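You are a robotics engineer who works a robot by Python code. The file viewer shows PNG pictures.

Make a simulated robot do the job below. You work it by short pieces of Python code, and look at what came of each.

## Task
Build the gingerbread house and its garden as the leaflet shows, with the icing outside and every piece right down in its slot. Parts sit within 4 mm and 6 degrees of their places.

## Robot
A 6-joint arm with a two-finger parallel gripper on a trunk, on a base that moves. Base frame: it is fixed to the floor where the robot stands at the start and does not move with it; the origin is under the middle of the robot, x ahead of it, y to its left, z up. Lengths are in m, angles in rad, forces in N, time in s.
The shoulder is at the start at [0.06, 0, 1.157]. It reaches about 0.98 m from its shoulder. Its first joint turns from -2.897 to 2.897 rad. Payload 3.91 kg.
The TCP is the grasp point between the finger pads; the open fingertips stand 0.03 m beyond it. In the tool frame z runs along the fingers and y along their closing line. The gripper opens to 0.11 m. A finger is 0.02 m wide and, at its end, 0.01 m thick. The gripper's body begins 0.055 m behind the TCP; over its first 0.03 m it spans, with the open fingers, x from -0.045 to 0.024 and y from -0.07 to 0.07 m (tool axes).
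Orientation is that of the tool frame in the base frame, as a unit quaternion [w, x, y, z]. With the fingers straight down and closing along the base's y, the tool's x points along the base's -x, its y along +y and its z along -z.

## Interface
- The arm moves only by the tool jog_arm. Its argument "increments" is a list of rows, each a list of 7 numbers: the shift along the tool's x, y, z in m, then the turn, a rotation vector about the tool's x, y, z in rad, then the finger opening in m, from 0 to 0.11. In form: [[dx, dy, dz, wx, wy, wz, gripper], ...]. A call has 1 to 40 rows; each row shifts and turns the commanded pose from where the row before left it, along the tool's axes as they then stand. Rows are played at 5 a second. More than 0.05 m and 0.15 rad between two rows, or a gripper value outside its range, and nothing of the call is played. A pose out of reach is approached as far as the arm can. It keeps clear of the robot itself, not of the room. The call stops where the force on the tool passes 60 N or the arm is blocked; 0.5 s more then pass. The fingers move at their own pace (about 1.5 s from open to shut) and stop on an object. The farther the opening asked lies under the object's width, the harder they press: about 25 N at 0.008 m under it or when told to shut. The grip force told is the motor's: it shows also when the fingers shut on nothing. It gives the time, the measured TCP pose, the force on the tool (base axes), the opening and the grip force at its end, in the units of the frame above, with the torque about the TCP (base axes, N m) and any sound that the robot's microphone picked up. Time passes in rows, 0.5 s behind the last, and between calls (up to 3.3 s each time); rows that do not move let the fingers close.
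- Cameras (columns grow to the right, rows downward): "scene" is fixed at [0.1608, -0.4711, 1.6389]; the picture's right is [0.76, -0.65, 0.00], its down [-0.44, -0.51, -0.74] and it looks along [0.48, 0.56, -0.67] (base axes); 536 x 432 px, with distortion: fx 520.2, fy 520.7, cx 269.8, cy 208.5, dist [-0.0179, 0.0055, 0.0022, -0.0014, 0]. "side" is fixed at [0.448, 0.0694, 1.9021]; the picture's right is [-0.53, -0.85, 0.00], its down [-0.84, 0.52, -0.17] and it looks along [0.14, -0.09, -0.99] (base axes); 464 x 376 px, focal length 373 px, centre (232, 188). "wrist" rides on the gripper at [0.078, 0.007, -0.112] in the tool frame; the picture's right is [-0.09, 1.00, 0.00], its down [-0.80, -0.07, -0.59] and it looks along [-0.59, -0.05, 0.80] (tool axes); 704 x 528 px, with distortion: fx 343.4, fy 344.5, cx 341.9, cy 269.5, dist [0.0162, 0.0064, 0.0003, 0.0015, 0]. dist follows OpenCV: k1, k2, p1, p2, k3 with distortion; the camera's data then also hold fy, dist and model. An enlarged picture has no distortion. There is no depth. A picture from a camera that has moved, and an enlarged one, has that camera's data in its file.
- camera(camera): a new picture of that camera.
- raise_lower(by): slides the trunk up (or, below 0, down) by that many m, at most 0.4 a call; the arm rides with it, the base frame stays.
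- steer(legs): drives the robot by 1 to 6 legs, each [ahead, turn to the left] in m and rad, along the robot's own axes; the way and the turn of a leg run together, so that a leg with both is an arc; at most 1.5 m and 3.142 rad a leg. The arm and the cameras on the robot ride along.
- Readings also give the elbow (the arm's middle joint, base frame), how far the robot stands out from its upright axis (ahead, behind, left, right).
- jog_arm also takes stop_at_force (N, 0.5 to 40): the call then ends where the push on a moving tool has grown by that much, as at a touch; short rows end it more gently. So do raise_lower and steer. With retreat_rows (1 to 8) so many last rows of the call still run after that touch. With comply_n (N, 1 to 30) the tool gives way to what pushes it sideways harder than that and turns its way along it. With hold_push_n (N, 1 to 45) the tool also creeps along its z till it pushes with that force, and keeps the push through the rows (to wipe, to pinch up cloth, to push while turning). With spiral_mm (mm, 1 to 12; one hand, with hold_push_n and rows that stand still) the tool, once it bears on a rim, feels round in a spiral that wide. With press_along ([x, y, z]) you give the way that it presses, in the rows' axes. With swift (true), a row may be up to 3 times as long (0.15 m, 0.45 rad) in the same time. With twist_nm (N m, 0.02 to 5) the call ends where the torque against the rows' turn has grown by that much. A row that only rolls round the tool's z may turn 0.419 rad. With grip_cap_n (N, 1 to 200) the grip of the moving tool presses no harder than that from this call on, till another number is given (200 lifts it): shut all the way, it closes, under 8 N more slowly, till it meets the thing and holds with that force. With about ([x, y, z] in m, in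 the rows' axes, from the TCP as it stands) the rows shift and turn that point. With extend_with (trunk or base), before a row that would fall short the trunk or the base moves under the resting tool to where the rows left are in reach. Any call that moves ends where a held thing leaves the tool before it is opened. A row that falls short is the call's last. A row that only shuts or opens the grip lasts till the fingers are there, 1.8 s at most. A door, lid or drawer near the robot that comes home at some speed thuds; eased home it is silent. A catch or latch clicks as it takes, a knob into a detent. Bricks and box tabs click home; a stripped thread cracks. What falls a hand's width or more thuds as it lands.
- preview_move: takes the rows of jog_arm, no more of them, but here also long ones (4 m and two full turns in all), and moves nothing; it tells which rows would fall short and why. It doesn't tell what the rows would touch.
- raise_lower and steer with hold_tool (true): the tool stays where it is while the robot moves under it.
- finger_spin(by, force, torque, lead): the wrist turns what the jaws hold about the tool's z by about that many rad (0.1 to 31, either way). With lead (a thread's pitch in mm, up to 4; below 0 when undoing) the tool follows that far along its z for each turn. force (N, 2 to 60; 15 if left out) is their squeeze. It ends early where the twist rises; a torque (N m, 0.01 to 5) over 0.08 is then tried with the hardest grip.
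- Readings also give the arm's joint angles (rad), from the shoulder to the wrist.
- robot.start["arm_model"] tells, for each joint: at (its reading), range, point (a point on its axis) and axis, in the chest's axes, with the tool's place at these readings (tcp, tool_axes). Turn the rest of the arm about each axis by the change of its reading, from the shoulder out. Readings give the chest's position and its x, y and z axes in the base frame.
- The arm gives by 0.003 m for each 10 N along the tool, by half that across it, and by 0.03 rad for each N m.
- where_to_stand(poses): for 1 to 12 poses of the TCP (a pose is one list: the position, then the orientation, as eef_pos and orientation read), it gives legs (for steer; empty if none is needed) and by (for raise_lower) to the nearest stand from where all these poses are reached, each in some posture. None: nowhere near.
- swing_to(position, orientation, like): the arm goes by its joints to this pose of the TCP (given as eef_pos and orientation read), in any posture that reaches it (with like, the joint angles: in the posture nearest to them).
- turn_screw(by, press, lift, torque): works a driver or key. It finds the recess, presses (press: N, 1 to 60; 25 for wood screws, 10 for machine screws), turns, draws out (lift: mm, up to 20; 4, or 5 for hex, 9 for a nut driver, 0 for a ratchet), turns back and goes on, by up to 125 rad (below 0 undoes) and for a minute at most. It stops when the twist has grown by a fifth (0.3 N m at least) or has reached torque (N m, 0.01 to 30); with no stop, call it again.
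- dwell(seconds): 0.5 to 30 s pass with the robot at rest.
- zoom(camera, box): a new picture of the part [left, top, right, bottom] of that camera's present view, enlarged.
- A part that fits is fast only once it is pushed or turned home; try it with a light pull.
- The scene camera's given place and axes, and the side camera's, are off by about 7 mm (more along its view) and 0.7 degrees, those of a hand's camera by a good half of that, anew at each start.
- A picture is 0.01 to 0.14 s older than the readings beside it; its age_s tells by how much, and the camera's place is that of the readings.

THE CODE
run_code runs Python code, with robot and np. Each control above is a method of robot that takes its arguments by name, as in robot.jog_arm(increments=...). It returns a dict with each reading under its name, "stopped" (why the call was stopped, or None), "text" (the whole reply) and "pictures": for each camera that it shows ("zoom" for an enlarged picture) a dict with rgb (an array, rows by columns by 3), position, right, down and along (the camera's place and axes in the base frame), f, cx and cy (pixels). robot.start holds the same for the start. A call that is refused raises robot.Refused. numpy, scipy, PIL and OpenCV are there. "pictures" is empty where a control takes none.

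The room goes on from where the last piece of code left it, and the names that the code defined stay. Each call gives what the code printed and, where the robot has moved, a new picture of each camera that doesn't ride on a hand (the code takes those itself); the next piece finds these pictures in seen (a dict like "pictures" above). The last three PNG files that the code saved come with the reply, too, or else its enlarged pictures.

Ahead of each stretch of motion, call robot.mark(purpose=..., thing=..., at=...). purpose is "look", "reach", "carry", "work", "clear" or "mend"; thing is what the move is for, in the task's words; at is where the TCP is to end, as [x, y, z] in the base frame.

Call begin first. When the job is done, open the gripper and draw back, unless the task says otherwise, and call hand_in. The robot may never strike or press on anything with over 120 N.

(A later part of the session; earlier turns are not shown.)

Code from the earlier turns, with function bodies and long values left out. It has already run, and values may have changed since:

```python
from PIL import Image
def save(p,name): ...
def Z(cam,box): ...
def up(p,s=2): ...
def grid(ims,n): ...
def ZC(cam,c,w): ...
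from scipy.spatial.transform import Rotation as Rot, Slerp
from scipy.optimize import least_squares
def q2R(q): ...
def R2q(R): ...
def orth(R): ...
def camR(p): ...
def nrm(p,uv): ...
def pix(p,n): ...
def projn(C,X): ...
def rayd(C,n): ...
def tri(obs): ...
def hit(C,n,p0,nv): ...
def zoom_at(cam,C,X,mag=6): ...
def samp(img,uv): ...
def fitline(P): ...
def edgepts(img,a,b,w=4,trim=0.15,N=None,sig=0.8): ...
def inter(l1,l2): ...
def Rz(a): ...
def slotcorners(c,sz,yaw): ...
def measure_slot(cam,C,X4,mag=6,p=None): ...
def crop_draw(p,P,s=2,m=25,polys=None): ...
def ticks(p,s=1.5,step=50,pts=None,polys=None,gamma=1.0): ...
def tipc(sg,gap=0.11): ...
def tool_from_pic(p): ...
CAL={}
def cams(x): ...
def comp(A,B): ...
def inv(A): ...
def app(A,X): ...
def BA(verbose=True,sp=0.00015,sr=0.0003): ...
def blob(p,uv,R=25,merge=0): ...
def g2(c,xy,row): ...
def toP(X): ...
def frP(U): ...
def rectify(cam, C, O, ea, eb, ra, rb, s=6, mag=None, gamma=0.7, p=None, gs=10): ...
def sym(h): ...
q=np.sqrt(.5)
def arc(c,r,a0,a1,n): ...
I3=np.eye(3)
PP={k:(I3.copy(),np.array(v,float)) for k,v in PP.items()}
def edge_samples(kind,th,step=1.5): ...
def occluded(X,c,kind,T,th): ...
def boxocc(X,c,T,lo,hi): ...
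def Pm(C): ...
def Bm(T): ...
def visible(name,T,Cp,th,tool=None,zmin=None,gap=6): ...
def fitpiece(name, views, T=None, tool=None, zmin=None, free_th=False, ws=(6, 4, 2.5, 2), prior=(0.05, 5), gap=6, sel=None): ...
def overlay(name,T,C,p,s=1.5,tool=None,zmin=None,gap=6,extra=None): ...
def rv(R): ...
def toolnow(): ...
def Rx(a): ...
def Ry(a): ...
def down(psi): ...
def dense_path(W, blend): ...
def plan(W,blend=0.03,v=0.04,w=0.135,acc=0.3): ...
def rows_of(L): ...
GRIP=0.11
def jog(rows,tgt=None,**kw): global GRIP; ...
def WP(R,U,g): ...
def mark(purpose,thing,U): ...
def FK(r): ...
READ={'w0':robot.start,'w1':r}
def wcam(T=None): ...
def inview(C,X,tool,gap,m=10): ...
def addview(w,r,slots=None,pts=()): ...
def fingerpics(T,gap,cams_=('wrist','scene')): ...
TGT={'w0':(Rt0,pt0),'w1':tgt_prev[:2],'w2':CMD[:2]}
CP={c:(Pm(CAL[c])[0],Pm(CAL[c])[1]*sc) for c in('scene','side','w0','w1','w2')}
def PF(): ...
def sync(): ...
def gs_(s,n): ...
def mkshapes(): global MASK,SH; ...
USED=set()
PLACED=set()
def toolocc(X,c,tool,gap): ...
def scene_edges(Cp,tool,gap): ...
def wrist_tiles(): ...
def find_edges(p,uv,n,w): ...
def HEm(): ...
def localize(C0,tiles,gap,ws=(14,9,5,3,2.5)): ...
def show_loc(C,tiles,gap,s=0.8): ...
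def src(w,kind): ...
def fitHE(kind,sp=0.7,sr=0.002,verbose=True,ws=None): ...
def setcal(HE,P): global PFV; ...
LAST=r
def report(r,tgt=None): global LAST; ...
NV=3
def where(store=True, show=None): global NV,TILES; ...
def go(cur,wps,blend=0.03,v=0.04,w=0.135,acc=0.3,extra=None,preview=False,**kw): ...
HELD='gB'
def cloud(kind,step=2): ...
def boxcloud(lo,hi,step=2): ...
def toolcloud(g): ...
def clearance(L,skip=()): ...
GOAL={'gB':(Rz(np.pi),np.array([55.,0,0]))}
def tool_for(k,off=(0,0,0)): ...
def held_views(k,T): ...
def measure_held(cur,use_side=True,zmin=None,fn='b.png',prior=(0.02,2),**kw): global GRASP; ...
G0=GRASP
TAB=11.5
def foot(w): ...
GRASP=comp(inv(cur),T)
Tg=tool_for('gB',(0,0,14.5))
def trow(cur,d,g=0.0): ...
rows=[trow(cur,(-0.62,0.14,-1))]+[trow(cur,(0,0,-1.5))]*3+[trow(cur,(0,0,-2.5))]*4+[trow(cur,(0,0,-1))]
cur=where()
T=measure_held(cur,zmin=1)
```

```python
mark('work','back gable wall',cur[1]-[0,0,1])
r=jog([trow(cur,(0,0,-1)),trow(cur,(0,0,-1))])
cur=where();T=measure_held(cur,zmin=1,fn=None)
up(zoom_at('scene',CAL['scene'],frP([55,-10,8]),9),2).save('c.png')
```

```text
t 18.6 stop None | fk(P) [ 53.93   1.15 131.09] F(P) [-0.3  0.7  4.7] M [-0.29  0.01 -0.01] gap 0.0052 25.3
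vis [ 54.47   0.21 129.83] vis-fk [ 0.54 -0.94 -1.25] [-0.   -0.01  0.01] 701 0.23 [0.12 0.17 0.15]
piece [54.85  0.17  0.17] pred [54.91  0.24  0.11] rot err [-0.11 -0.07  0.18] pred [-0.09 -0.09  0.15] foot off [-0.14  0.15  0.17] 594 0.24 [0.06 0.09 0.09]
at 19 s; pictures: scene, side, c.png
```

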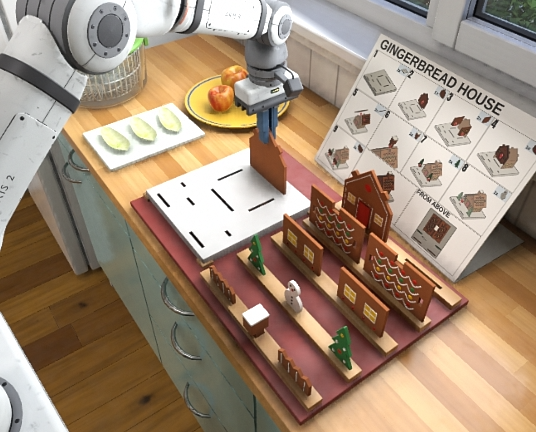

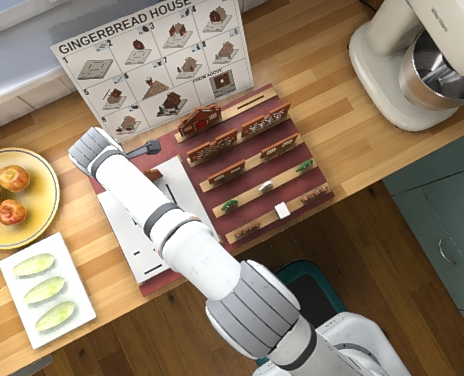

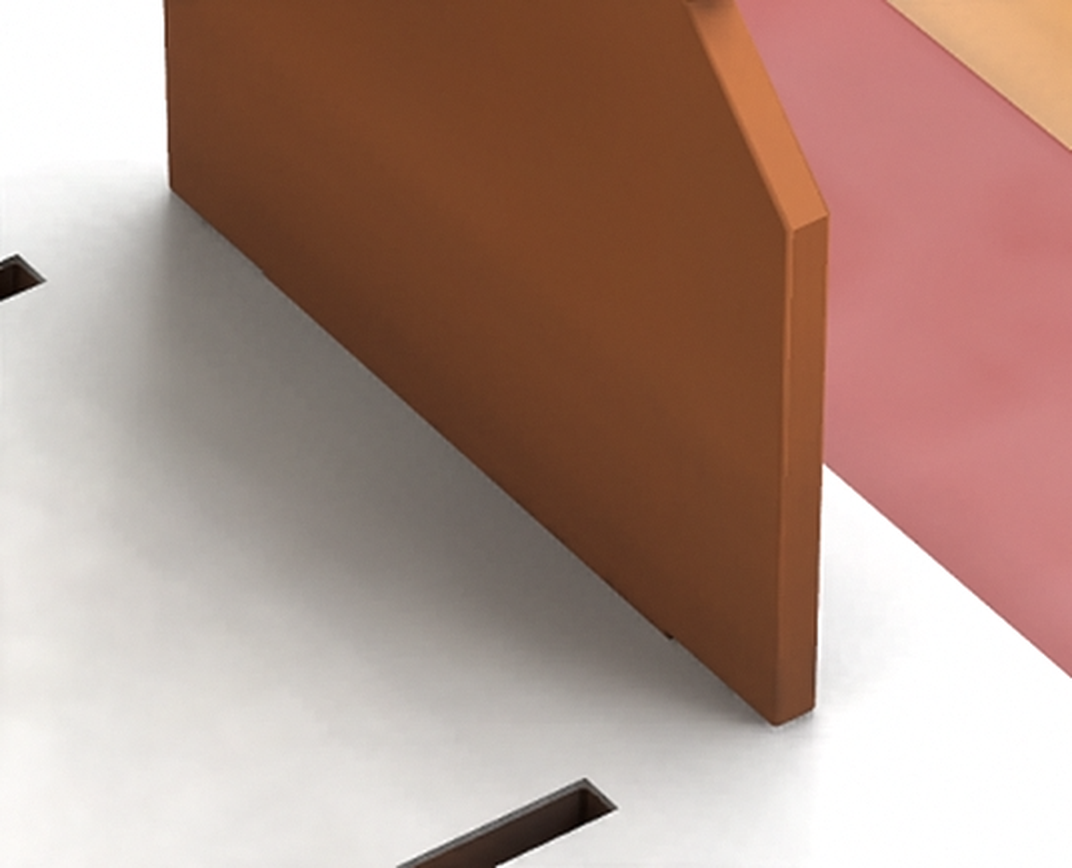

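```python
def placed(k,slot=None):
    global HELD
    HELD=None;PLACED.add(k)
    if slot: USED.add(slot)
placed('gB','back')
GP={'w1':np.array([-20.1,-207.9,71.5]),'w2':np.array([-20.1,-357.9,71.5])}
mark('clear','back gable wall',cur[1])
r=jog([[0,0,0,0,0,0,0.03]])
wps=[(cur[0],cur[1]+[0,0,65],0.03),(down(90),GP['w1']+[0,0,95],0.03),(down(90),GP['w1'],0.024)]
L=go(cur,wps,blend=0.03,v=[0.03,0.04,0.025],preview=True);clearance(L)
```

```text
t 19.8 stop None | fk(P) [ 55.22   0.76 129.08] F(P) [-0.4  0.8 -0.4] M [ 0.04 -0.02  0.02] gap 0.0306 0.1
    {'mean force': [-0.1, 0.22, 0.27]}
14 every row is in reach
T:gB 12 | T:gB 12 | T:gB 12 | T:gB 23 | T:gB 36 | T:gB 54 |  |  |  |  | T:w1 50 | T:w1 27 | T:w1 10 | T:w1 9 | T:w1 9
at 20 s; pictures: scene, side
```

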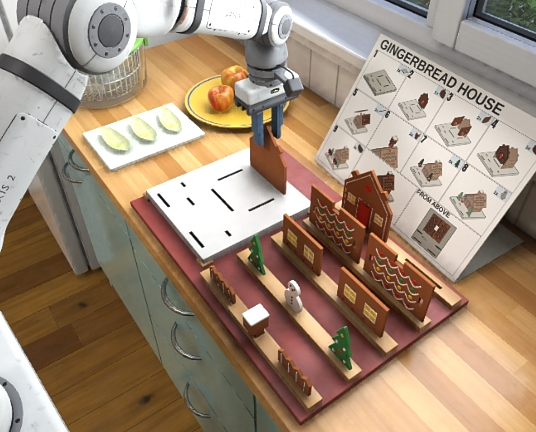

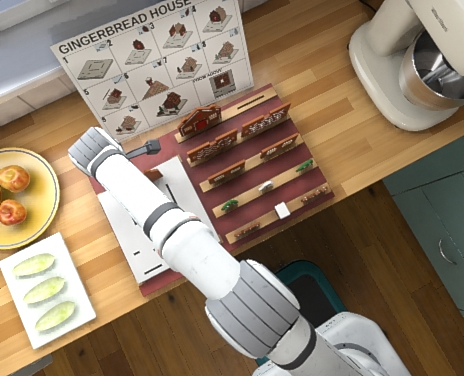

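```python
def refit(k,zmin=1,side=True):
    T,info=fitpiece(k,held_views(k,PP[k])[:2 if side else 1],zmin=zmin,tool=cur,gap=LAST['finger_gap']*1000,prior=(0.05,3));PP[k]=T
    G=GOAL.get(k) if k in PLACED else None
    print(k,T[1].round(2),rv(T[0]@(G[0].T if G else I3)).round(2),info['n'],info['med']);return T
cur=where()
mark('reach','side wall',GP['w1'])
r=go(cur,wps,blend=0.03,v=[0.03,0.04,0.025])
cur=where();print(rv(cur[0]@down(90).T));refit('gB')
up(Z('wrist',[235,100,470,320]),1).save('a.png')
```

```text
vis [ 54.41  -0.2  129.59] vis-fk [-0.81 -0.96  0.52] [ 0.27 -0.26 -0.03] 988 0.28 [0.08 0.16 0.15]
t 23.1 stop None | fk(P) [ -19.04 -206.07   68.32] F(P) [-0.8 -0.6 -0.2] M [-0.04 -0.01  0.02] gap 0.0246 0.1
   err(P) mm [ 1.06  1.83 -3.18] deg [ 0.11  0.2  -0.34] q [0.045, 0.653, 0.0, 1.71, 0.003, 0.782, -1.527]
vis [ -20.16 -206.9    68.47] vis-fk [-1.12 -0.84  0.14] [-0.06  0.09 -0.08] 635 0.58 [0.06 0.08 0.04]
[ 0.0443  0.2841 -0.4201]
gB [55.06  0.38  0.16] [0.06 0.05 0.14] 320 0.11
at 23 s; pictures: scene, side, a.png
```

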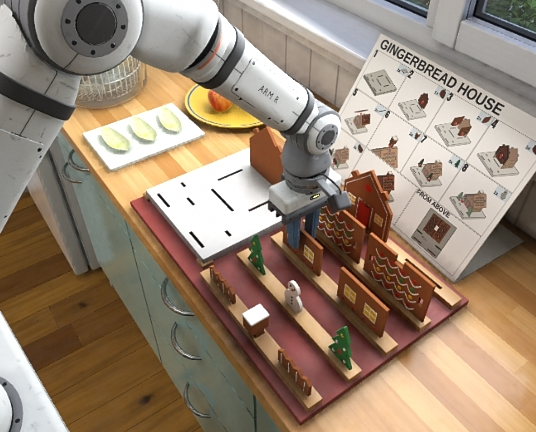

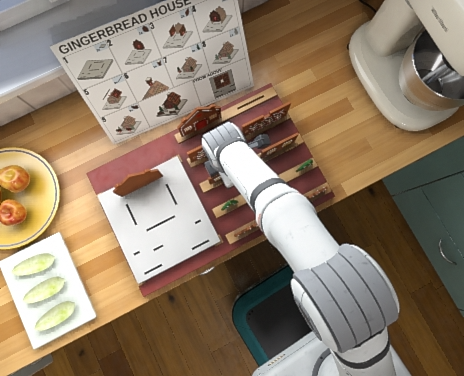

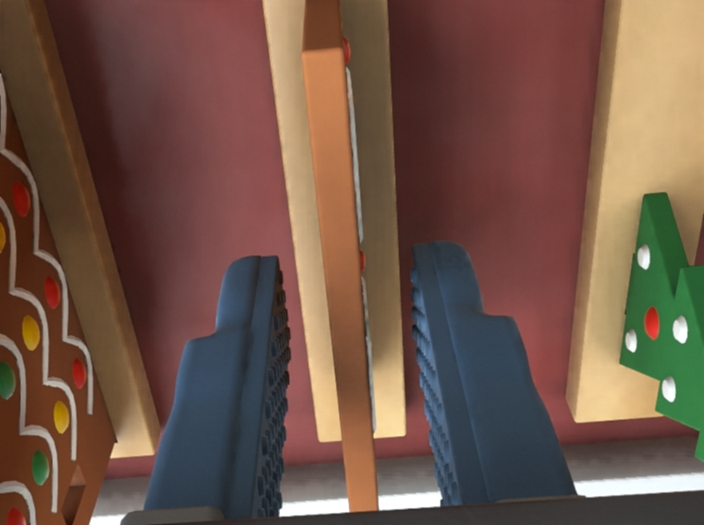

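```python
def grasp(k):
    global cur,HELD,GRASP
    r=jog([[0,0,0,0,0,0,0.0]]);cur=where();HELD=k;GRASP=comp(inv(cur),PP[k]);print(GRASP[1])
    # the pads square the piece up: thickness axis along tool y, centred
    R,t=GRASP;c=app(inv(GRASP),[0,0,20]);c[0]=0;p=app(GRASP,c);p[1]=0.15
    ny=np.array([0.0009,1,-0.0031])*np.sign(R[1,0]);R2=Rot.from_rotvec(np.cross(R[:,0],ny)).as_matrix()@R;GRASP=(R2,p-R2@c)
grasp('w1')
GOAL['w1']=(Rz(-np.pi/2),np.array([0,57.,0]));GOAL['w2']=(Rz(np.pi/2),np.array([0,-57.,0]));GOAL['gF']=(I3,np.array([-55.,0,0]))
Tg=tool_for('w1');print(Tg, 'icing dir',GOAL['w1'][0]@[-1,0,0])
wps=[(cur[0],cur[1]+[0,0,22],0),(cur[0],cur[1]+[0,0,60],0),(Tg[0],Tg[1]+[-22,-10,50],0),(Tg[0],Tg[1]+[-5,0,17],0)]
L=go(cur,wps,blend=0.03,v=[0.01,0.03,0.04,0.02],preview=True);clearance(L)
```

```text
t 23.8 stop None | fk(P) [ -19.35 -206.32   68.26] F(P) [ 0.3  0.1 -1. ] M [ 0.   -0.03  0.  ] gap 0.005 25.2
    {'mean force': [0.28, 0.0, -0.21]}
vis [ -19.87 -207.2    68.92] vis-fk [-0.52 -0.88  0.66] [ 0.38 -0.16 -0.02] 529 0.62 [0.08 0.1  0.05]
[ 1.3036  0.0851 74.2869]
(array([[-1.    ,  0.0009,  0.0092],
       [ 0.0009,  1.    , -0.0031],
       [-0.0092, -0.0031, -1.    ]]), array([ 0.6191, 56.912 , 74.2962])) icing dir [-0.  1.  0.]
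20 every row is in reach
T:r1 42 H:w2 48 | T:r1 48 H:w2 48 | T:r1 54 H:w2 48 | T:r1 54 H:w2 48 | T:r1 58 H:w2 48 | T:r1 60 H:w2 59 | T:r1 60 | T:r1 59 H:t1 56 | T:r1 58 H:t1 47 |  H:t1 42 |  H:gB 39 |  H:gB 34 | T:gB 58 H:gB 31 | T:gB 57 H:gB 28 | T:gB 58 H:gB 25 | T:gB 57 H:gB 24 | T:gB 56 H:gB 23 | T:gB 54 H:gB 21 | T:gB 43 H:gB 16 | T:gB 27 H:gB 9 | T:gB 22 H:gB 6
at 24 s; pictures: scene, side, 253_zoom.png, 254_zoom.png, 255_zoom.png
```

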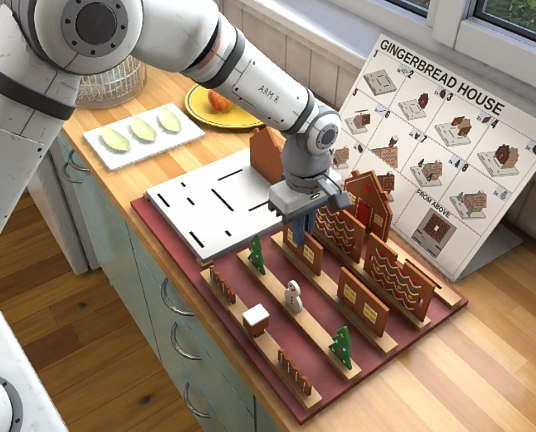

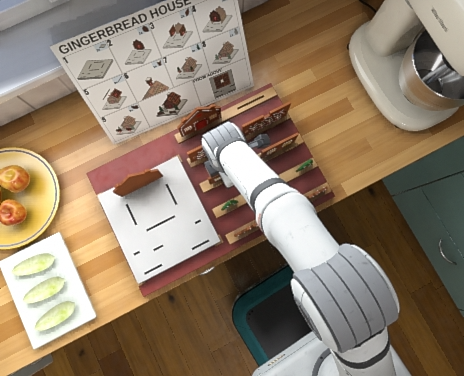

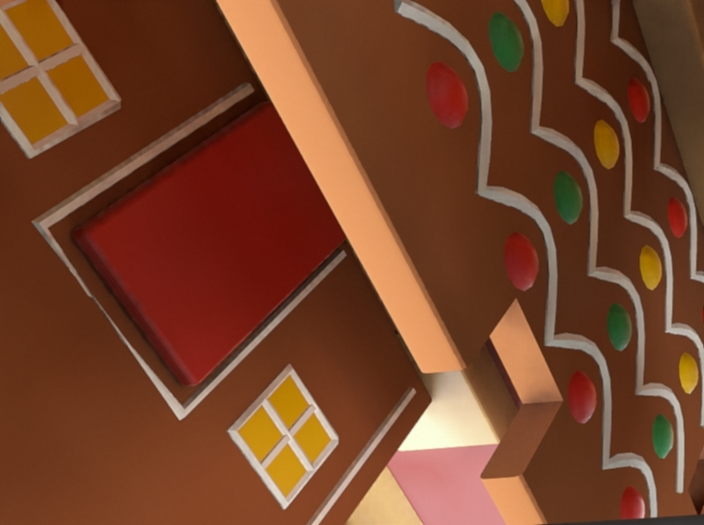

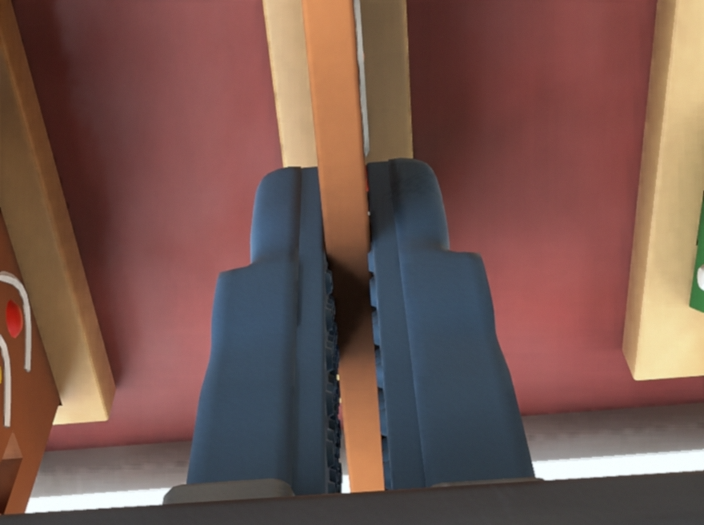

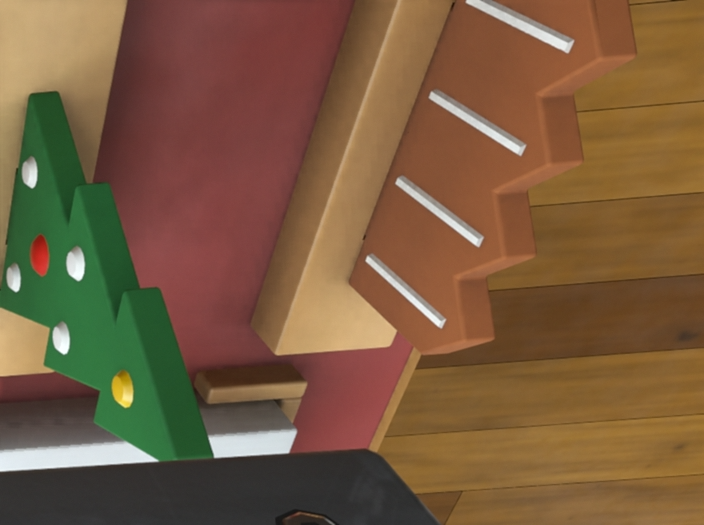

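```python
STILL=[[0,0,0,0,0,0,0.0]]
mark('carry','left side wall',Tg[1])
wps[-1]=(Tg[0],Tg[1]+[-3,0,18],0)
r=go(cur,wps,blend=0.03,v=[0.01,0.03,0.04,0.02],extra=STILL)
cur=where();T=measure_held(cur,prior=(0.02,2),ws=(8,5,3,2));print(GRASP)
```

```text
t 28.2 stop None | fk(P) [-4.32 58.63 88.1 ] F(P) [ 0.7  0.1 -0.3] M [-0.    0.02 -0.01] gap 0.0049 24.5
   err(P) mm [-1.94  1.71 -4.19] deg [-0.39 -0.06  0.33] q [-0.384, 0.796, 0.0, 1.367, -0.016, 0.974, 0.473]
vis [-4.91 58.04 88.35] vis-fk [-0.59 -0.59  0.25] [ 0.01  0.01 -0.05] 498 0.27 [0.22 0.41 0.35]
piece [-5.5  57.26 14.76] pred [-5.48 57.63 14.06] rot err [-0.47 -0.5   0.2 ] pred [-0.38 -0.04  0.28] foot off [-5.4   0.16 14.76] 425 0.41 [0.06 0.06 0.09]
(array([[ 0.0006, -1.    , -0.0012],
       [-1.    , -0.0006, -0.0015],
       [ 0.0015,  0.0012, -1.    ]]), array([ 1.325 , -0.065 , 73.5849]))
at 28 s; pictures: scene, side
```

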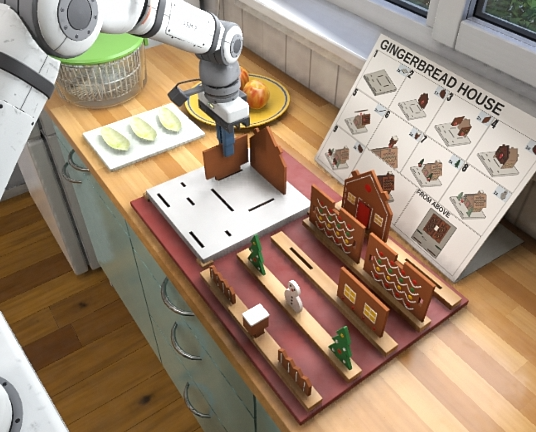

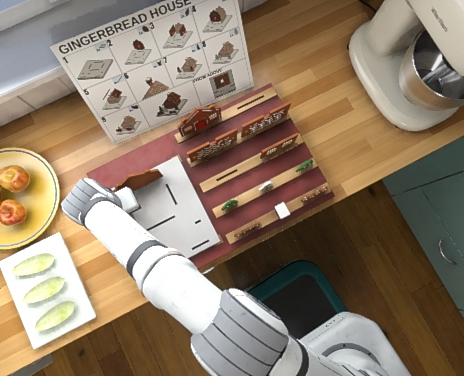

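```python
def V_(w): return comp(CP[w],inv(HEm()))
print([w for w in CP])
c=Pm(TGT['w2'])
def step(c,a,b): return comp(c,comp(inv(a),b))
def cmp(c,w):
    v=V_(w);f=Pm(FK(READ[w]));rd=Pm(src(w,'read'));print(w,'vis-cmd',(v[1]-c[1]).round(2),rv(v[0]@c[0].T).round(2),'fk-cmd',rv(f[0]@c[0].T).round(2),'read-vis',(rd[1]-v[1]).round(2),rv(rd[0]@v[0].T).round(2),READ[w]['trunk travel left (down, up)'])
cmp(c,'w2')
c=step(c,V_('w2'),(down(-90),np.array([130,-358,124.])));cmp(c,'w3');cmp(c,'w4')
c=step(c,V_('w4'),comp((GOAL['gB'][0],GOAL['gB'][1]+[0,0,21]),inv(G0)));cmp(c,'w5')
G1=(orth(np.array([[0.0009,1,0.0031],[1,-0.0009,-0.0065],[-0.0065,0.0031,-1]])),np.array([-0.677,0.5712,129.5606]))
c=step(c,V_('w5'),comp((GOAL['gB'][0],GOAL['gB'][1]+[0,0,14.5]),inv(G1)));cmp(c,'w6')
v=V_('w6');c=step(c,v,(v[0],v[1]+[-0.62,0.14,-16.5]));cmp(c,'w7')
v=V_('w7');c=step(c,v,(v[0],v[1]+[0,0,-2]));cmp(c,'w8');cmp(c,'w9')
c=step(c,V_('w9'),(down(90),GP['w1']));cmp(c,'w10');cmp(c,'w11')
c=step(c,V_('w11'),wps[-1][:2]);cmp(c,'w12')
```

```text
['scene', 'side', 'w0', 'w1', 'w2', 'w3', 'w4', 'w5', 'w6', 'w7', 'w8', 'w9', 'w10', 'w11', 'w12']
w2 vis-cmd [ 0.24  0.05 -0.7 ] [-0.23  0.03 -0.26] fk-cmd [-0.3  -0.03 -0.18] read-vis [0.52 0.98 0.39] [-0.01 -0.12  0.03] [-0.582, 0.028]
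w3 vis-cmd [ 0.16 -0.03 -0.21] [0.18 0.13 0.03] fk-cmd [0.18 0.16 0.01] read-vis [1.24 0.02 0.57] [ 0.08 -0.08 -0.04] [-0.582, 0.028]
w4 vis-cmd [ 0.27 -0.18 -0.93] [0.19 0.06 0.01] fk-cmd [0.18 0.16 0.01] read-vis [ 0.17  0.9  -0.82] [ 0.07 -0.01 -0.03] [-0.582, 0.028]
w5 vis-cmd [ 0.42 -0.67  0.31] [-0.17  0.03  0.  ] fk-cmd [-0.2   0.14  0.05] read-vis [-0.16  0.7   0.82] [-0.03  0.03  0.03] [-0.582, 0.028]
w6 vis-cmd [ 0.3 -1.3  0.8] [ 0.02 -0.25  0.28] fk-cmd [ 0.09 -0.27  0.3 ] read-vis [-0.35  0.96  0.71] [-0.07  0.08  0.02] [-0.582, 0.028]
w7 vis-cmd [ 0.69 -0.62  2.73] [-0.15 -0.05  0.21] fk-cmd [-0.13 -0.    0.24] read-vis [-0.15  1.44  0.87] [ 0.02 -0.04 -0.08] [-0.582, 0.028]
w8 vis-cmd [ 0.85 -0.35  4.58] [-0.25 -0.01  0.19] fk-cmd [-0.25  0.    0.18] read-vis [-0.24  1.46  0.93] [-0.04 -0.08 -0.05] [-0.582, 0.028]
w9 vis-cmd [ 0.79 -0.76  4.34] [-0.02 -0.12  0.15] fk-cmd [-0.29  0.14  0.17] read-vis [ 0.73  0.65 -0.03] [-0.37  0.27  0.15] [-0.582, 0.028]
w10 vis-cmd [1.39 0.03 1.22] [ 0.02  0.16 -0.27] fk-cmd [ 0.09  0.08 -0.2 ] read-vis [-0.1   1.12 -0.41] [0.1  0.05 0.01] [-0.582, 0.028]
w11 vis-cmd [ 1.68 -0.27  1.67] [ 0.43  0.04 -0.17] fk-cmd [ 0.04  0.2  -0.15] read-vis [-1.08  1.26  0.04] [-0.3   0.17 -0.09] [-0.582, 0.028]
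w12 vis-cmd [-0.05  0.63 -0.31] [ 0.05 -0.    0.11] fk-cmd [ 0.04 -0.02  0.16] read-vis [-0.87  1.46  0.51] [ 0.12 -0.02  0.05] [-0.582, 0.028]
at 28 s; pictures: none, as the robot has not moved
```

```python
CMDP=c
RB=np.array([0,1.1,0.45])
def est(r=None):
    r=r or LAST;f=Pm(FK(r));d=Pm((q2R(r['orientation']),np.array(r['eef_pos'])))
    return (orth(f[0]+d[0]),0.3*f[1]+0.7*(d[1]-RB))
def jog(rows,tgt=None,**kw):
    global GRIP,CMDP
    r=robot.jog_arm(increments=rows,**kw);GRIP=rows[-1][6];report(r,None)
    for x in rows: CMDP=comp(CMDP,(Rot.from_rotvec(x[3:6]).as_matrix(),np.array(x[:3])*1000))
    if r['stopped'] or 'hold_push_n' in kw or 'comply_n' in kw: CMDP=est(r)
    e=est(r);print('   est-cmd',(e[1]-CMDP[1]).round(2),rv(e[0]@CMDP[0].T).round(2),'q',r['joint angles'])
    return r
def localize(C0,tiles,gap,ws=(10,7,5,3,2.5)):
    x=np.zeros(6)
    def CC(x): return (C0[0]@Rot.from_rotvec(x[:3]).as_matrix(),C0[1]+x[3:])
    def rho(z):
        r=np.vstack([np.log1p(z),1/(1+z),-1/(1+z)**2]);r[0,-6:]=z[-6:];r[1,-6:]=1;r[2,-6:]=0;return r
    for it,w in enumerate(ws):
        C=CC(x);data=[]
        if it in(0,2): X,D=scene_edges(C,comp(C,inv(HEm())),gap)
        for p in tiles:
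            uv=pix(p,projn(C,X));H,W=p['rgb'].shape[:2];m=(uv[:,0]>8)&(uv[:,0]<W-8)&(uv[:,1]>8)&(uv[:,1]<H-8)
            if m.sum()==0: continue
            t=pix(p,projn(C,X[m]+D[m]*.5))-uv[m];t/=np.linalg.norm(t,axis=1,keepdims=True);n=np.c_[-t[:,1],t[:,0]]
            ok,e,wt=find_edges(p,uv[m],n,w);data.append((p,X[m][ok],e[ok],n[ok],wt[ok]))
        def res(x): return np.concatenate([((pix(p,projn(CC(x),X_))-e)*n).sum(1)*wt for p,X_,e,n,wt in data]+[x[:3]/0.0004,x[3:]/0.6])
        s=least_squares(res,x,loss=rho,f_scale=max(0.7,w/4),x_scale=[.003]*3+[1]*3);x=s.x
    rr=res(x)[:-6];return CC(x),dict(n=len(rr),med=round(float(np.median(np.abs(rr))),2) if len(rr) else -1,sd=np.sqrt(np.diag(np.linalg.pinv(s.jac.T@s.jac))).round(4))
def where(store=True,show=None):
    global NV,TILES
    F=est();gap=LAST['finger_gap']*1000;TILES=wrist_tiles()
    if HELD in PP: PP[HELD]=comp(F,GRASP)
    C,info=localize(comp(F,HEm()),TILES,gap);T=comp(C,inv(HEm()))
    print('vis',T[1].round(2),'vis-est',(T[1]-F[1]).round(2),rv(T[0]@F[0].T).round(2),info['n'],info['med'],info['sd'][3:].round(2))
    if store:
        w='w%d'%NV;NV+=1;CP[w]=C;READ[w]=LAST
    if show: show_loc(C,TILES,gap).save(show)
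    return T
def mv(wps,**kw): return go(CMDP,wps,**kw)
Tg=tool_for('w1',(-0.1,0,14))
r=go(cur,[(Tg[0],Tg[1],0)],v=0.004,extra=STILL)
cur=where();T=measure_held(cur)
```

```text
t 29.7 stop None | fk(P) [ 2.24 57.48 88.17] F(P) [ 1.5 -0.3 -0.8] M [0.02 0.01 0.04] gap 0.0049 24.7
   est-cmd [ 0.43 -0.09  1.28] [-0.07 -0.09  0.32] q [-0.375, 0.81, 0.0, 1.339, -0.005, 0.991, 0.459]
vis [ 1.56 56.61 88.43] vis-est [-0.05  0.17 -0.75] [ 0.    0.01 -0.01] 480 0.26 [0.08 0.09 0.11]
piece [ 0.6  56.3  14.17] pred [ 0.43 56.28 14.84] rot err [-0.51 -0.    0.34] pred [-0.12 -0.08  0.2 ] foot off [ 0.6  -0.81 14.17] 402 0.23 [0.06 0.08 0.09]
at 30 s; pictures: scene, side
```

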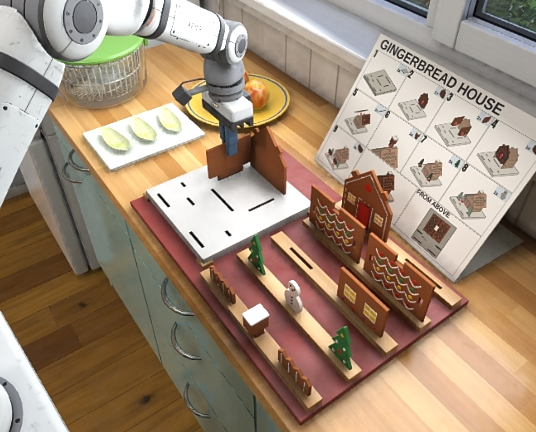

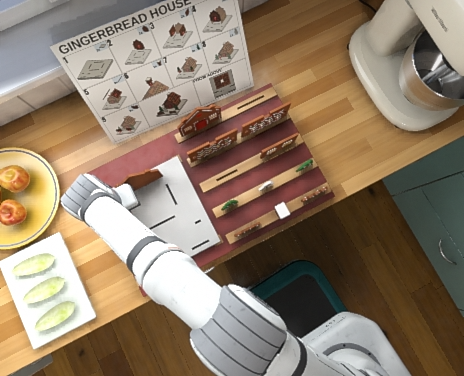

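```python
print(GRASP)
T=measure_held(cur,use_side=False,fn=None,ws=(3,2,2));print(GRASP)
p=zoom_at('scene',CAL['scene'],frP([0,57,40]),7)
grid([overlay('w1',T,CAL['scene'],p,2,tool=cur),overlay('w1',T,Bm(comp(cur,HEm())),TILES[1],1.2,tool=cur)],2).save('a.png')
```

```text
(array([[-0.0019, -1.    , -0.0025],
       [-1.    ,  0.0019,  0.0054],
       [-0.0054,  0.0025, -1.    ]]), array([ 1.1567, -0.0443, 74.2607]))
piece [ 0.62 56.21 14.08] pred [ 0.6  56.3  14.17] rot err [-0.53 -0.01  0.26] pred [-0.51 -0.    0.34] foot off [ 0.62 -0.9  14.08] 379 0.26 [0.07 0.09 0.1 ]
(array([[-0.0005, -1.    , -0.0024],
       [-1.    ,  0.0005,  0.0058],
       [-0.0058,  0.0024, -1.    ]]), array([ 1.1319, -0.1305, 74.3447]))
at 30 s; pictures: none, as the robot has not moved
```

```python
_grid=grid
def grid(ims,n):
    G=_grid(ims,n);s=min(1,1800/max(G.size))
    return G if s==1 else G.resize((int(G.width*s),int(G.height*s)),Image.LANCZOS)
grid([overlay('w1',T,CAL['scene'],p,1.65,tool=cur),overlay('w1',T,Bm(comp(cur,HEm())),TILES[1],1.2,tool=cur)],2).save('a.png')
```

```text
at 30 s; pictures: a.png
```

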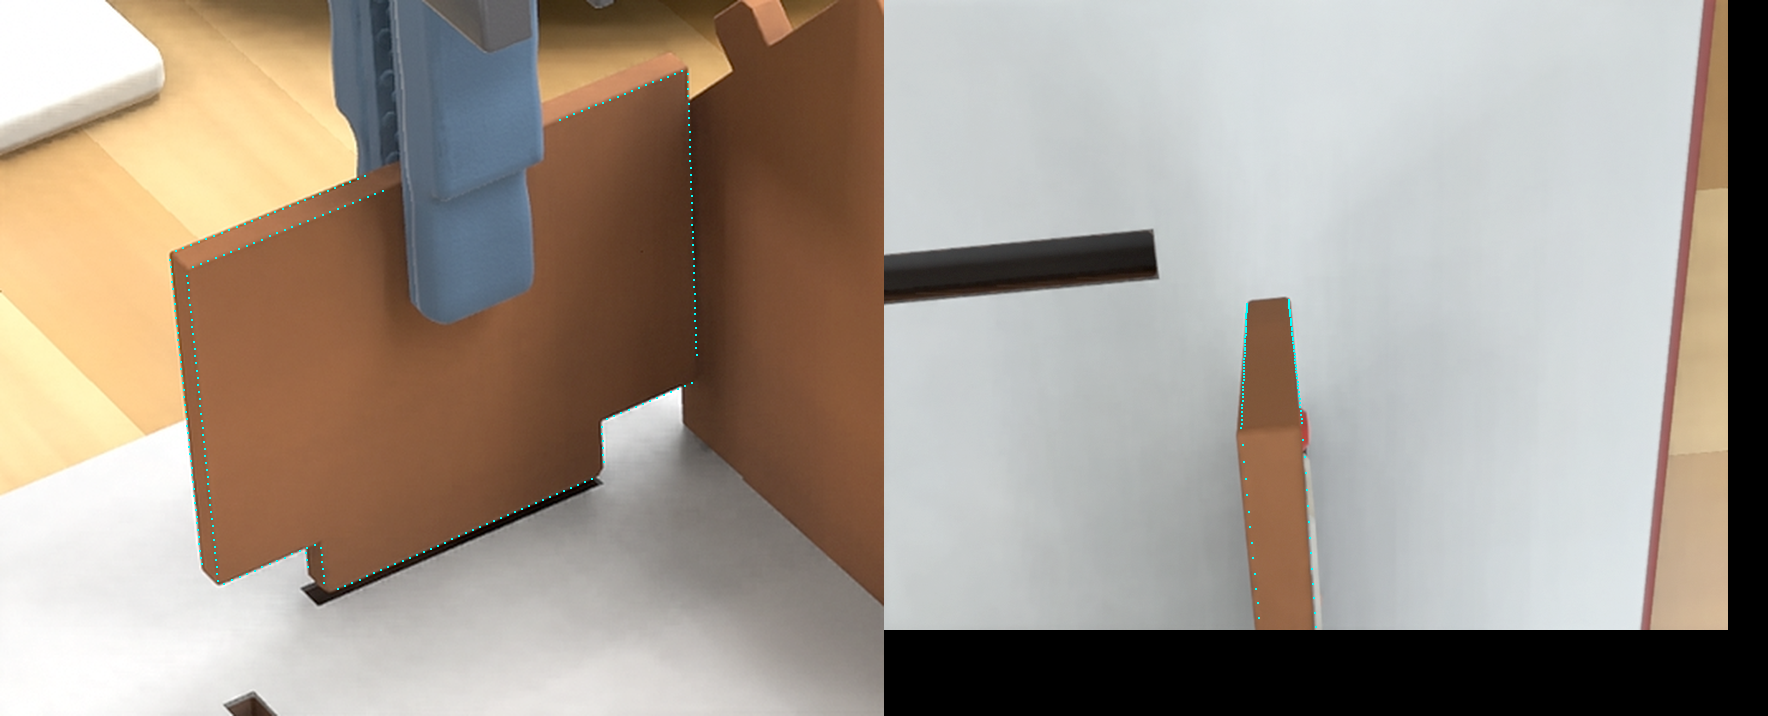

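```python
_visible=visible
def visible(name,T,Cp,th,tool=None,zmin=None,gap=6):
    P,D,N=_visible(name,T,Cp,th,tool,zmin,gap)
    if len(P)==0: return P,D,N
    v=app(inv(T),Cp[1])-P;F=np.zeros_like(P);F[:,0]=np.sign(P[:,0]);d45=(F+N)*q
    n=np.cross(v,D);n/=np.linalg.norm(n,axis=1,keepdims=True);n*=np.sign((n*d45).sum(1))[:,None]
    sil=((n*F).sum(1)>-0.15)&((n*N).sum(1)>-0.15)
    return P+0.65*(n-d45)*sil[:,None],D,N
cur=where(False);T=measure_held(cur,use_side=False,fn=None,ws=(4,3,2,2));print(GRASP)
def insert(k,depth=None,over=1.2,f=5):
    T=PP[k];G=GOAL[k];e=app(T,[0,0,-12])-app(G,[0,0,-12]);h=e[2]+over
    d0=max(0.3,e[2]-13.5);rows=[trow(CMDP,(-e[0],-e[1],-d0))]+[trow(CMDP,(0,0,-1.3))]*3;h-=d0+3.9;n=int(np.ceil(h/2.6));rows+=[trow(CMDP,(0,0,-h/n))]*n
    return jog(rows,stop_at_force=f)
r=insert('w1')
cur=where();T=measure_held(cur,use_side=False,zmin=1)
```

```text
vis [ 1.56 56.61 88.43] vis-est [-0.06  0.18 -0.74] [ 0.    0.01 -0.01] 482 0.26 [0.08 0.09 0.11]
piece [ 0.65 56.27 14.2 ] pred [ 0.62 56.22 14.09] rot err [-0.24 -0.06  0.21] pred [-0.53 -0.01  0.26] foot off [ 0.67 -0.78 14.2 ] 427 0.27 [0.07 0.06 0.09]
(array([[ 0.0005, -1.    , -0.0014],
       [-1.    , -0.0005,  0.0007],
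       [-0.0007,  0.0014, -1.    ]]), array([ 1.0964, -0.0805, 74.2328]))
t 31.8 stop None | fk(P) [ 1.86 57.22 73.82] F(P) [-1.7  0.1  3.2] M [ 0.02 -0.02 -0.07] gap 0.0049 25.5
   est-cmd [ 0.71 -1.05  1.38] [ 0.08 -0.01  0.24] q [-0.374, 0.829, 0.0, 1.346, -0.002, 0.967, 0.457]
vis [ 1.26 56.74 74.05] vis-est [0.03 0.48 0.16] [ 0.   -0.   -0.01] 439 0.5 [0.08 0.09 0.12]
piece [ 0.26 56.77  0.35] pred [ 0.26 56.6  -0.19] rot err [ 0.04 -0.06  0.14] pred [-0.09  0.01  0.12] foot off [ 0.27 -0.22  0.35] 344 0.21 [0.08 0.06 0.08]
at 32 s; pictures: scene, side, b.png
```

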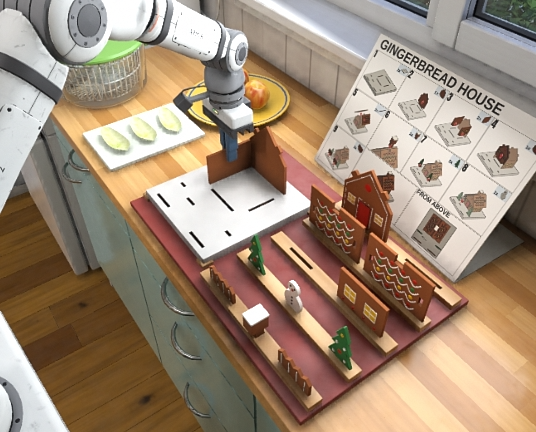

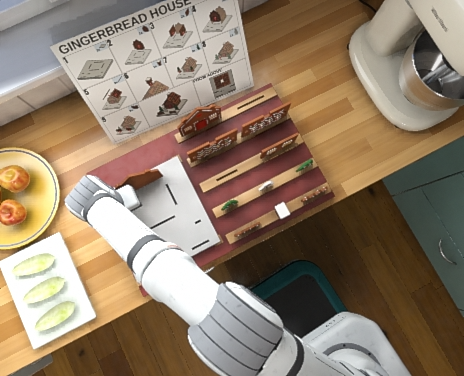

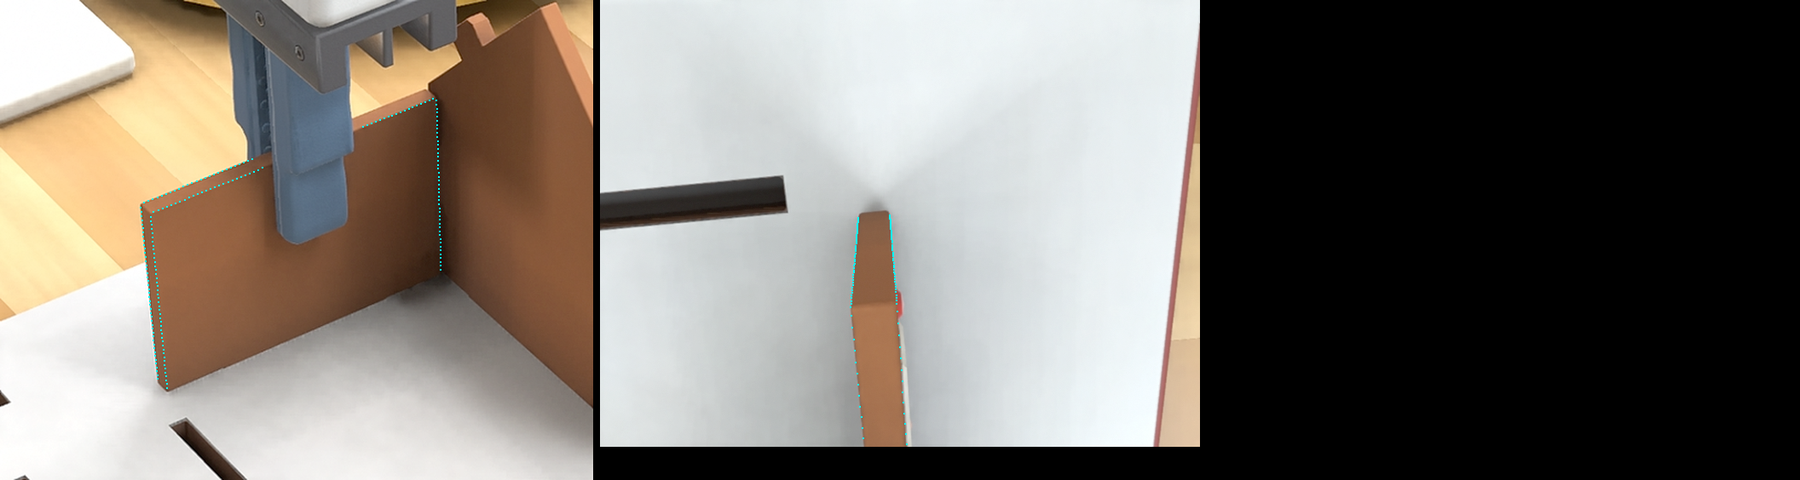

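```python
placed('w1','left')
wps=[(CMDP[0],CMDP[1]+[-3,0,50],0.03),(down(-20),(-22,-20,165),0.03),(down(-90),GP['w2']+[0,0,95],0.03),(down(-90),GP['w2'],0.024)]
mark('clear','left side wall',CMDP[1]+[0,0,50])
r=jog([[0,0,0,0,0,0,0.03]])
L=mv(wps,blend=0.035,v=[0.03,0.04,0.04,0.025],preview=True);clearance(L)
```

```text
t 33.0 stop None | fk(P) [ 2.52 58.   74.3 ] F(P) [-0.3  0.7  0. ] M [ 0.01 -0.05  0.01] gap 0.03 0.2
    {'mean force': [0.02, 0.06, 0.52]}
   est-cmd [ 1.03 -0.66  1.32] [ 0.03 -0.07  0.23] q [-0.375, 0.829, 0.0, 1.344, -0.003, 0.967, 0.459]
20 every row is in reach
T:gB 7 | T:gB 8 | T:w1 11 | T:w1 22 | T:w1 38 | T:gB 53 | T:gB 55 |  |  |  |  |  |  |  |  |  | T:w2 51 | T:w2 28 | T:w2 10 | T:w2 9 | T:w2 9
at 33 s; pictures: scene, side
```

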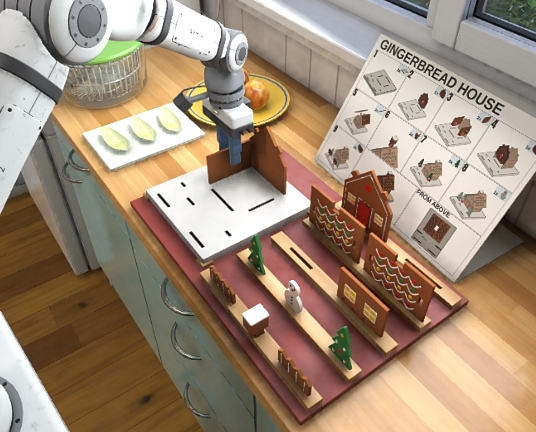

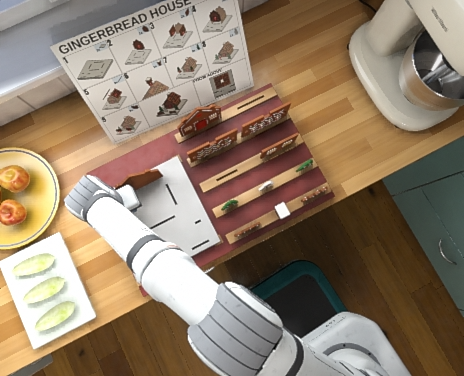

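```python
mark('reach','side wall',GP['w2'])
r=mv(wps,blend=0.035,v=[0.03,0.04,0.04,0.025])
cur=where();print(rv(cur[0]@down(-90).T));refit('gB');refit('w1')
up(Z('wrist',[235,100,470,320]),1).save('a.png')
```

```text
t 37.4 stop None | fk(P) [ -19.06 -357.69   71.78] F(P) [-0.2 -0.   0.1] M [ 0.   -0.02 -0.01] gap 0.0242 0.1
   est-cmd [ 0.9  -0.81  0.86] [-0.11  0.18 -0.11] q [0.311, 0.675, 0.0, 1.655, -0.002, 0.815, 1.347]
vis [ -19.36 -357.96   72.17] vis-est [-0.16  0.75 -0.19] [ 0.04 -0.01 -0.03] 655 0.5 [0.04 0.05 0.03]
[-0.0697  0.1768 -0.1445]
gB [54.9   0.35  0.02] [-0.03  0.13  0.12] 474 0.22
w1 [ 0.41 57.14  0.37] [ 0.3  -0.1   0.15] 448 0.09
at 37 s; pictures: scene, side, a.png
```

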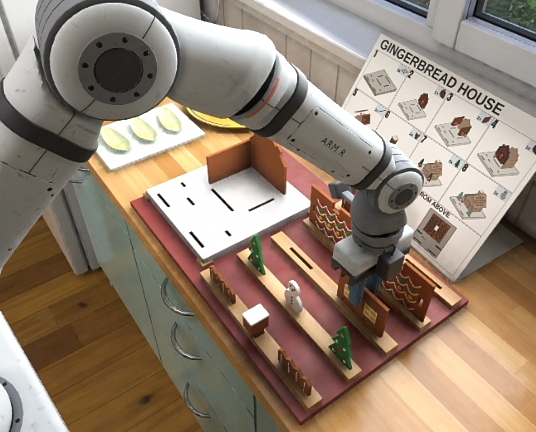

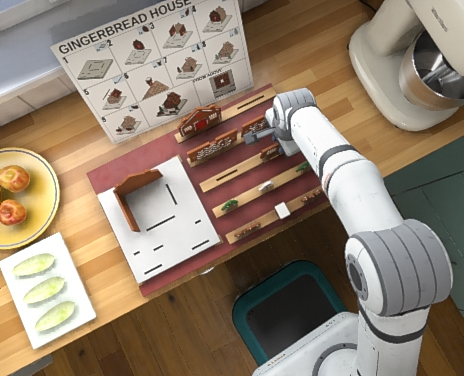

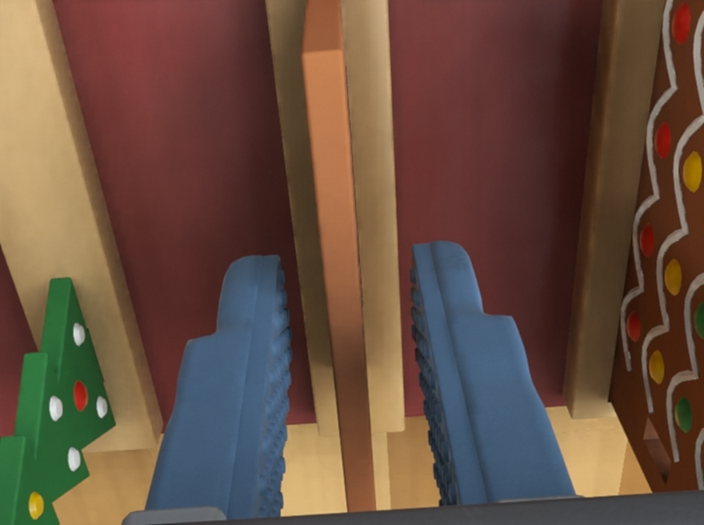

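```python
CMDP=(CMDP[0],CMDP[1]+[0.6,-0.1,0.4])
def grasp(k):
    global cur,HELD,GRASP
    G=comp(inv(cur),PP[k]);r=jog([[0,0,0,0,0,0,0.0]]);HELD=k;GRASP=G;P0=PP[k];cur=where();GRASP=comp(inv(cur),P0);print(GRASP[1])
    R,t=GRASP;c=app(inv(GRASP),[0,0,20]);c[0]=0;p=app(GRASP,c);p[1]=0.0
    ny=np.array([0.0,1,-0.001])*np.sign(R[1,0]);R2=Rot.from_rotvec(np.cross(R[:,0],ny)).as_matrix()@R;GRASP=(R2,p-R2@c)
    up(TILES[4],0.6).save('a.png')
grasp('w2')
Tg=tool_for('w2');print(Tg, 'icing dir',GOAL['w2'][0]@[-1,0,0])
wps=[(CMDP[0],CMDP[1]+[0,0,22],0),(CMDP[0],CMDP[1]+[0,0,70],0),(down(-65),(-20,-180,150),0),(Tg[0],Tg[1]+[-20,-5,52],0),(Tg[0],Tg[1]+[-2,0,17],0)]
L=mv(wps,blend=0.03,v=[0.01,0.03,0.04,0.04,0.02],preview=True);clearance(L)
```

```text
t 38.2 stop None | fk(P) [ -19.16 -357.7    71.78] F(P) [ 0.3 -0.6  0. ] M [0.02 0.02 0.03] gap 0.0048 24.8
    {'mean force': [-0.11, 0.15, -0.21]}
   est-cmd [ 0.28 -0.78  0.25] [-0.11  0.18 -0.11] q [0.311, 0.675, 0.0, 1.655, -0.002, 0.815, 1.347]
vis [ -19.31 -358.17   71.82] vis-est [-0.09  0.61 -0.33] [ 0.03  0.01 -0.06] 427 0.5 [0.08 0.05 0.05]
[ 0.4564 -0.592  77.3671]
(array([[-1.    ,  0.    ,  0.0018],
       [ 0.    ,  1.    , -0.001 ],
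       [-0.0018, -0.001 , -1.    ]]), array([  0.317 , -56.98  ,  77.3678])) icing dir [-0. -1.  0.]
21 every row is in reach
T:r2 45 | T:r2 51 | T:r2 54 | T:r2 55 | T:r2 58 |  |  |  H:r2 58 |  H:r1 54 |  H:r1 49 |  H:r1 44 |  H:r1 39 |  H:r1 34 |  H:r1 30 |  H:r1 27 |  H:r1 32 |  H:gB 43 |  H:gB 28 | T:gB 58 H:gB 21 | T:gB 45 H:gB 14 | T:gB 28 H:gB 6 | T:gB 22 H:gB 3
at 38 s; pictures: scene, side, a.png
```

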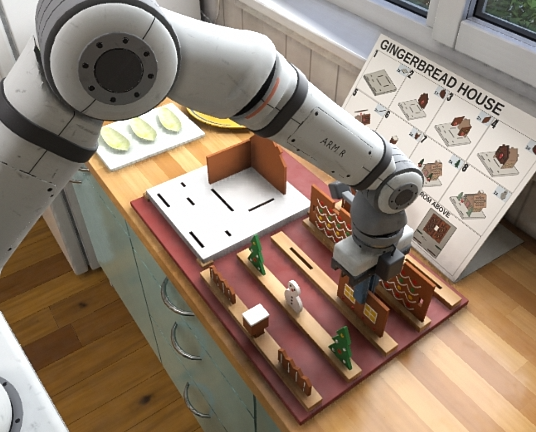

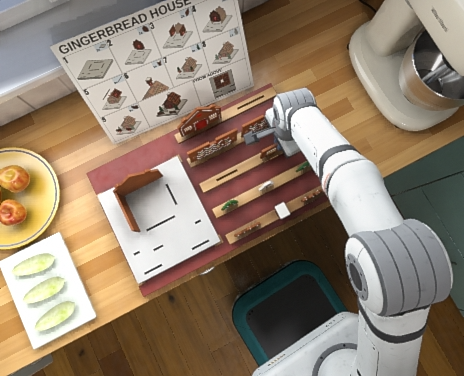

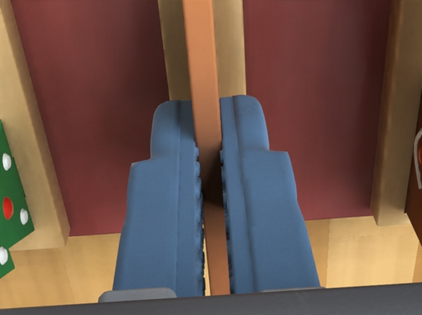

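```python
mark('carry','right side wall',Tg[1])
wps[-1]=(Tg[0],Tg[1]+[-1.2,0,16.5],0)
r=mv(wps,blend=0.03,v=[0.01,0.03,0.04,0.04,0.02],extra=STILL)
cur=where();T=measure_held(cur,ws=(8,5,3,2));print(GRASP)
```

```text
t 43.0 stop None | fk(P) [ -0.32 -57.54  93.63] F(P) [ 0.3  0.  -0.3] M [ 0.01 -0.01 -0.03] gap 0.0047 24.9
   est-cmd [ 0.11 -1.25  1.22] [-0.05  0.1  -0.17] q [-0.204, 0.702, 0.0, 1.531, -0.002, 0.909, 0.293]
vis [ -0.83 -57.42  94.72] vis-est [-0.06  0.81 -0.37] [ 0.02  0.01 -0.01] 579 0.47 [0.07 0.1  0.07]
piece [ -1.3  -57.67  17.46] pred [ -1.3  -57.47  17.35] rot err [-0.17  0.06 -0.3 ] pred [-0.03  0.11 -0.18] foot off [-1.31 -0.7  17.46] 434 0.29 [0.07 0.06 0.08]
(array([[-0.0021,  1.    , -0.001 ],
       [ 1.    ,  0.0021,  0.0015],
       [ 0.0015, -0.001 , -1.    ]]), array([ 0.4543, -0.1362, 77.2579]))
at 43 s; pictures: scene, side, b.png
```

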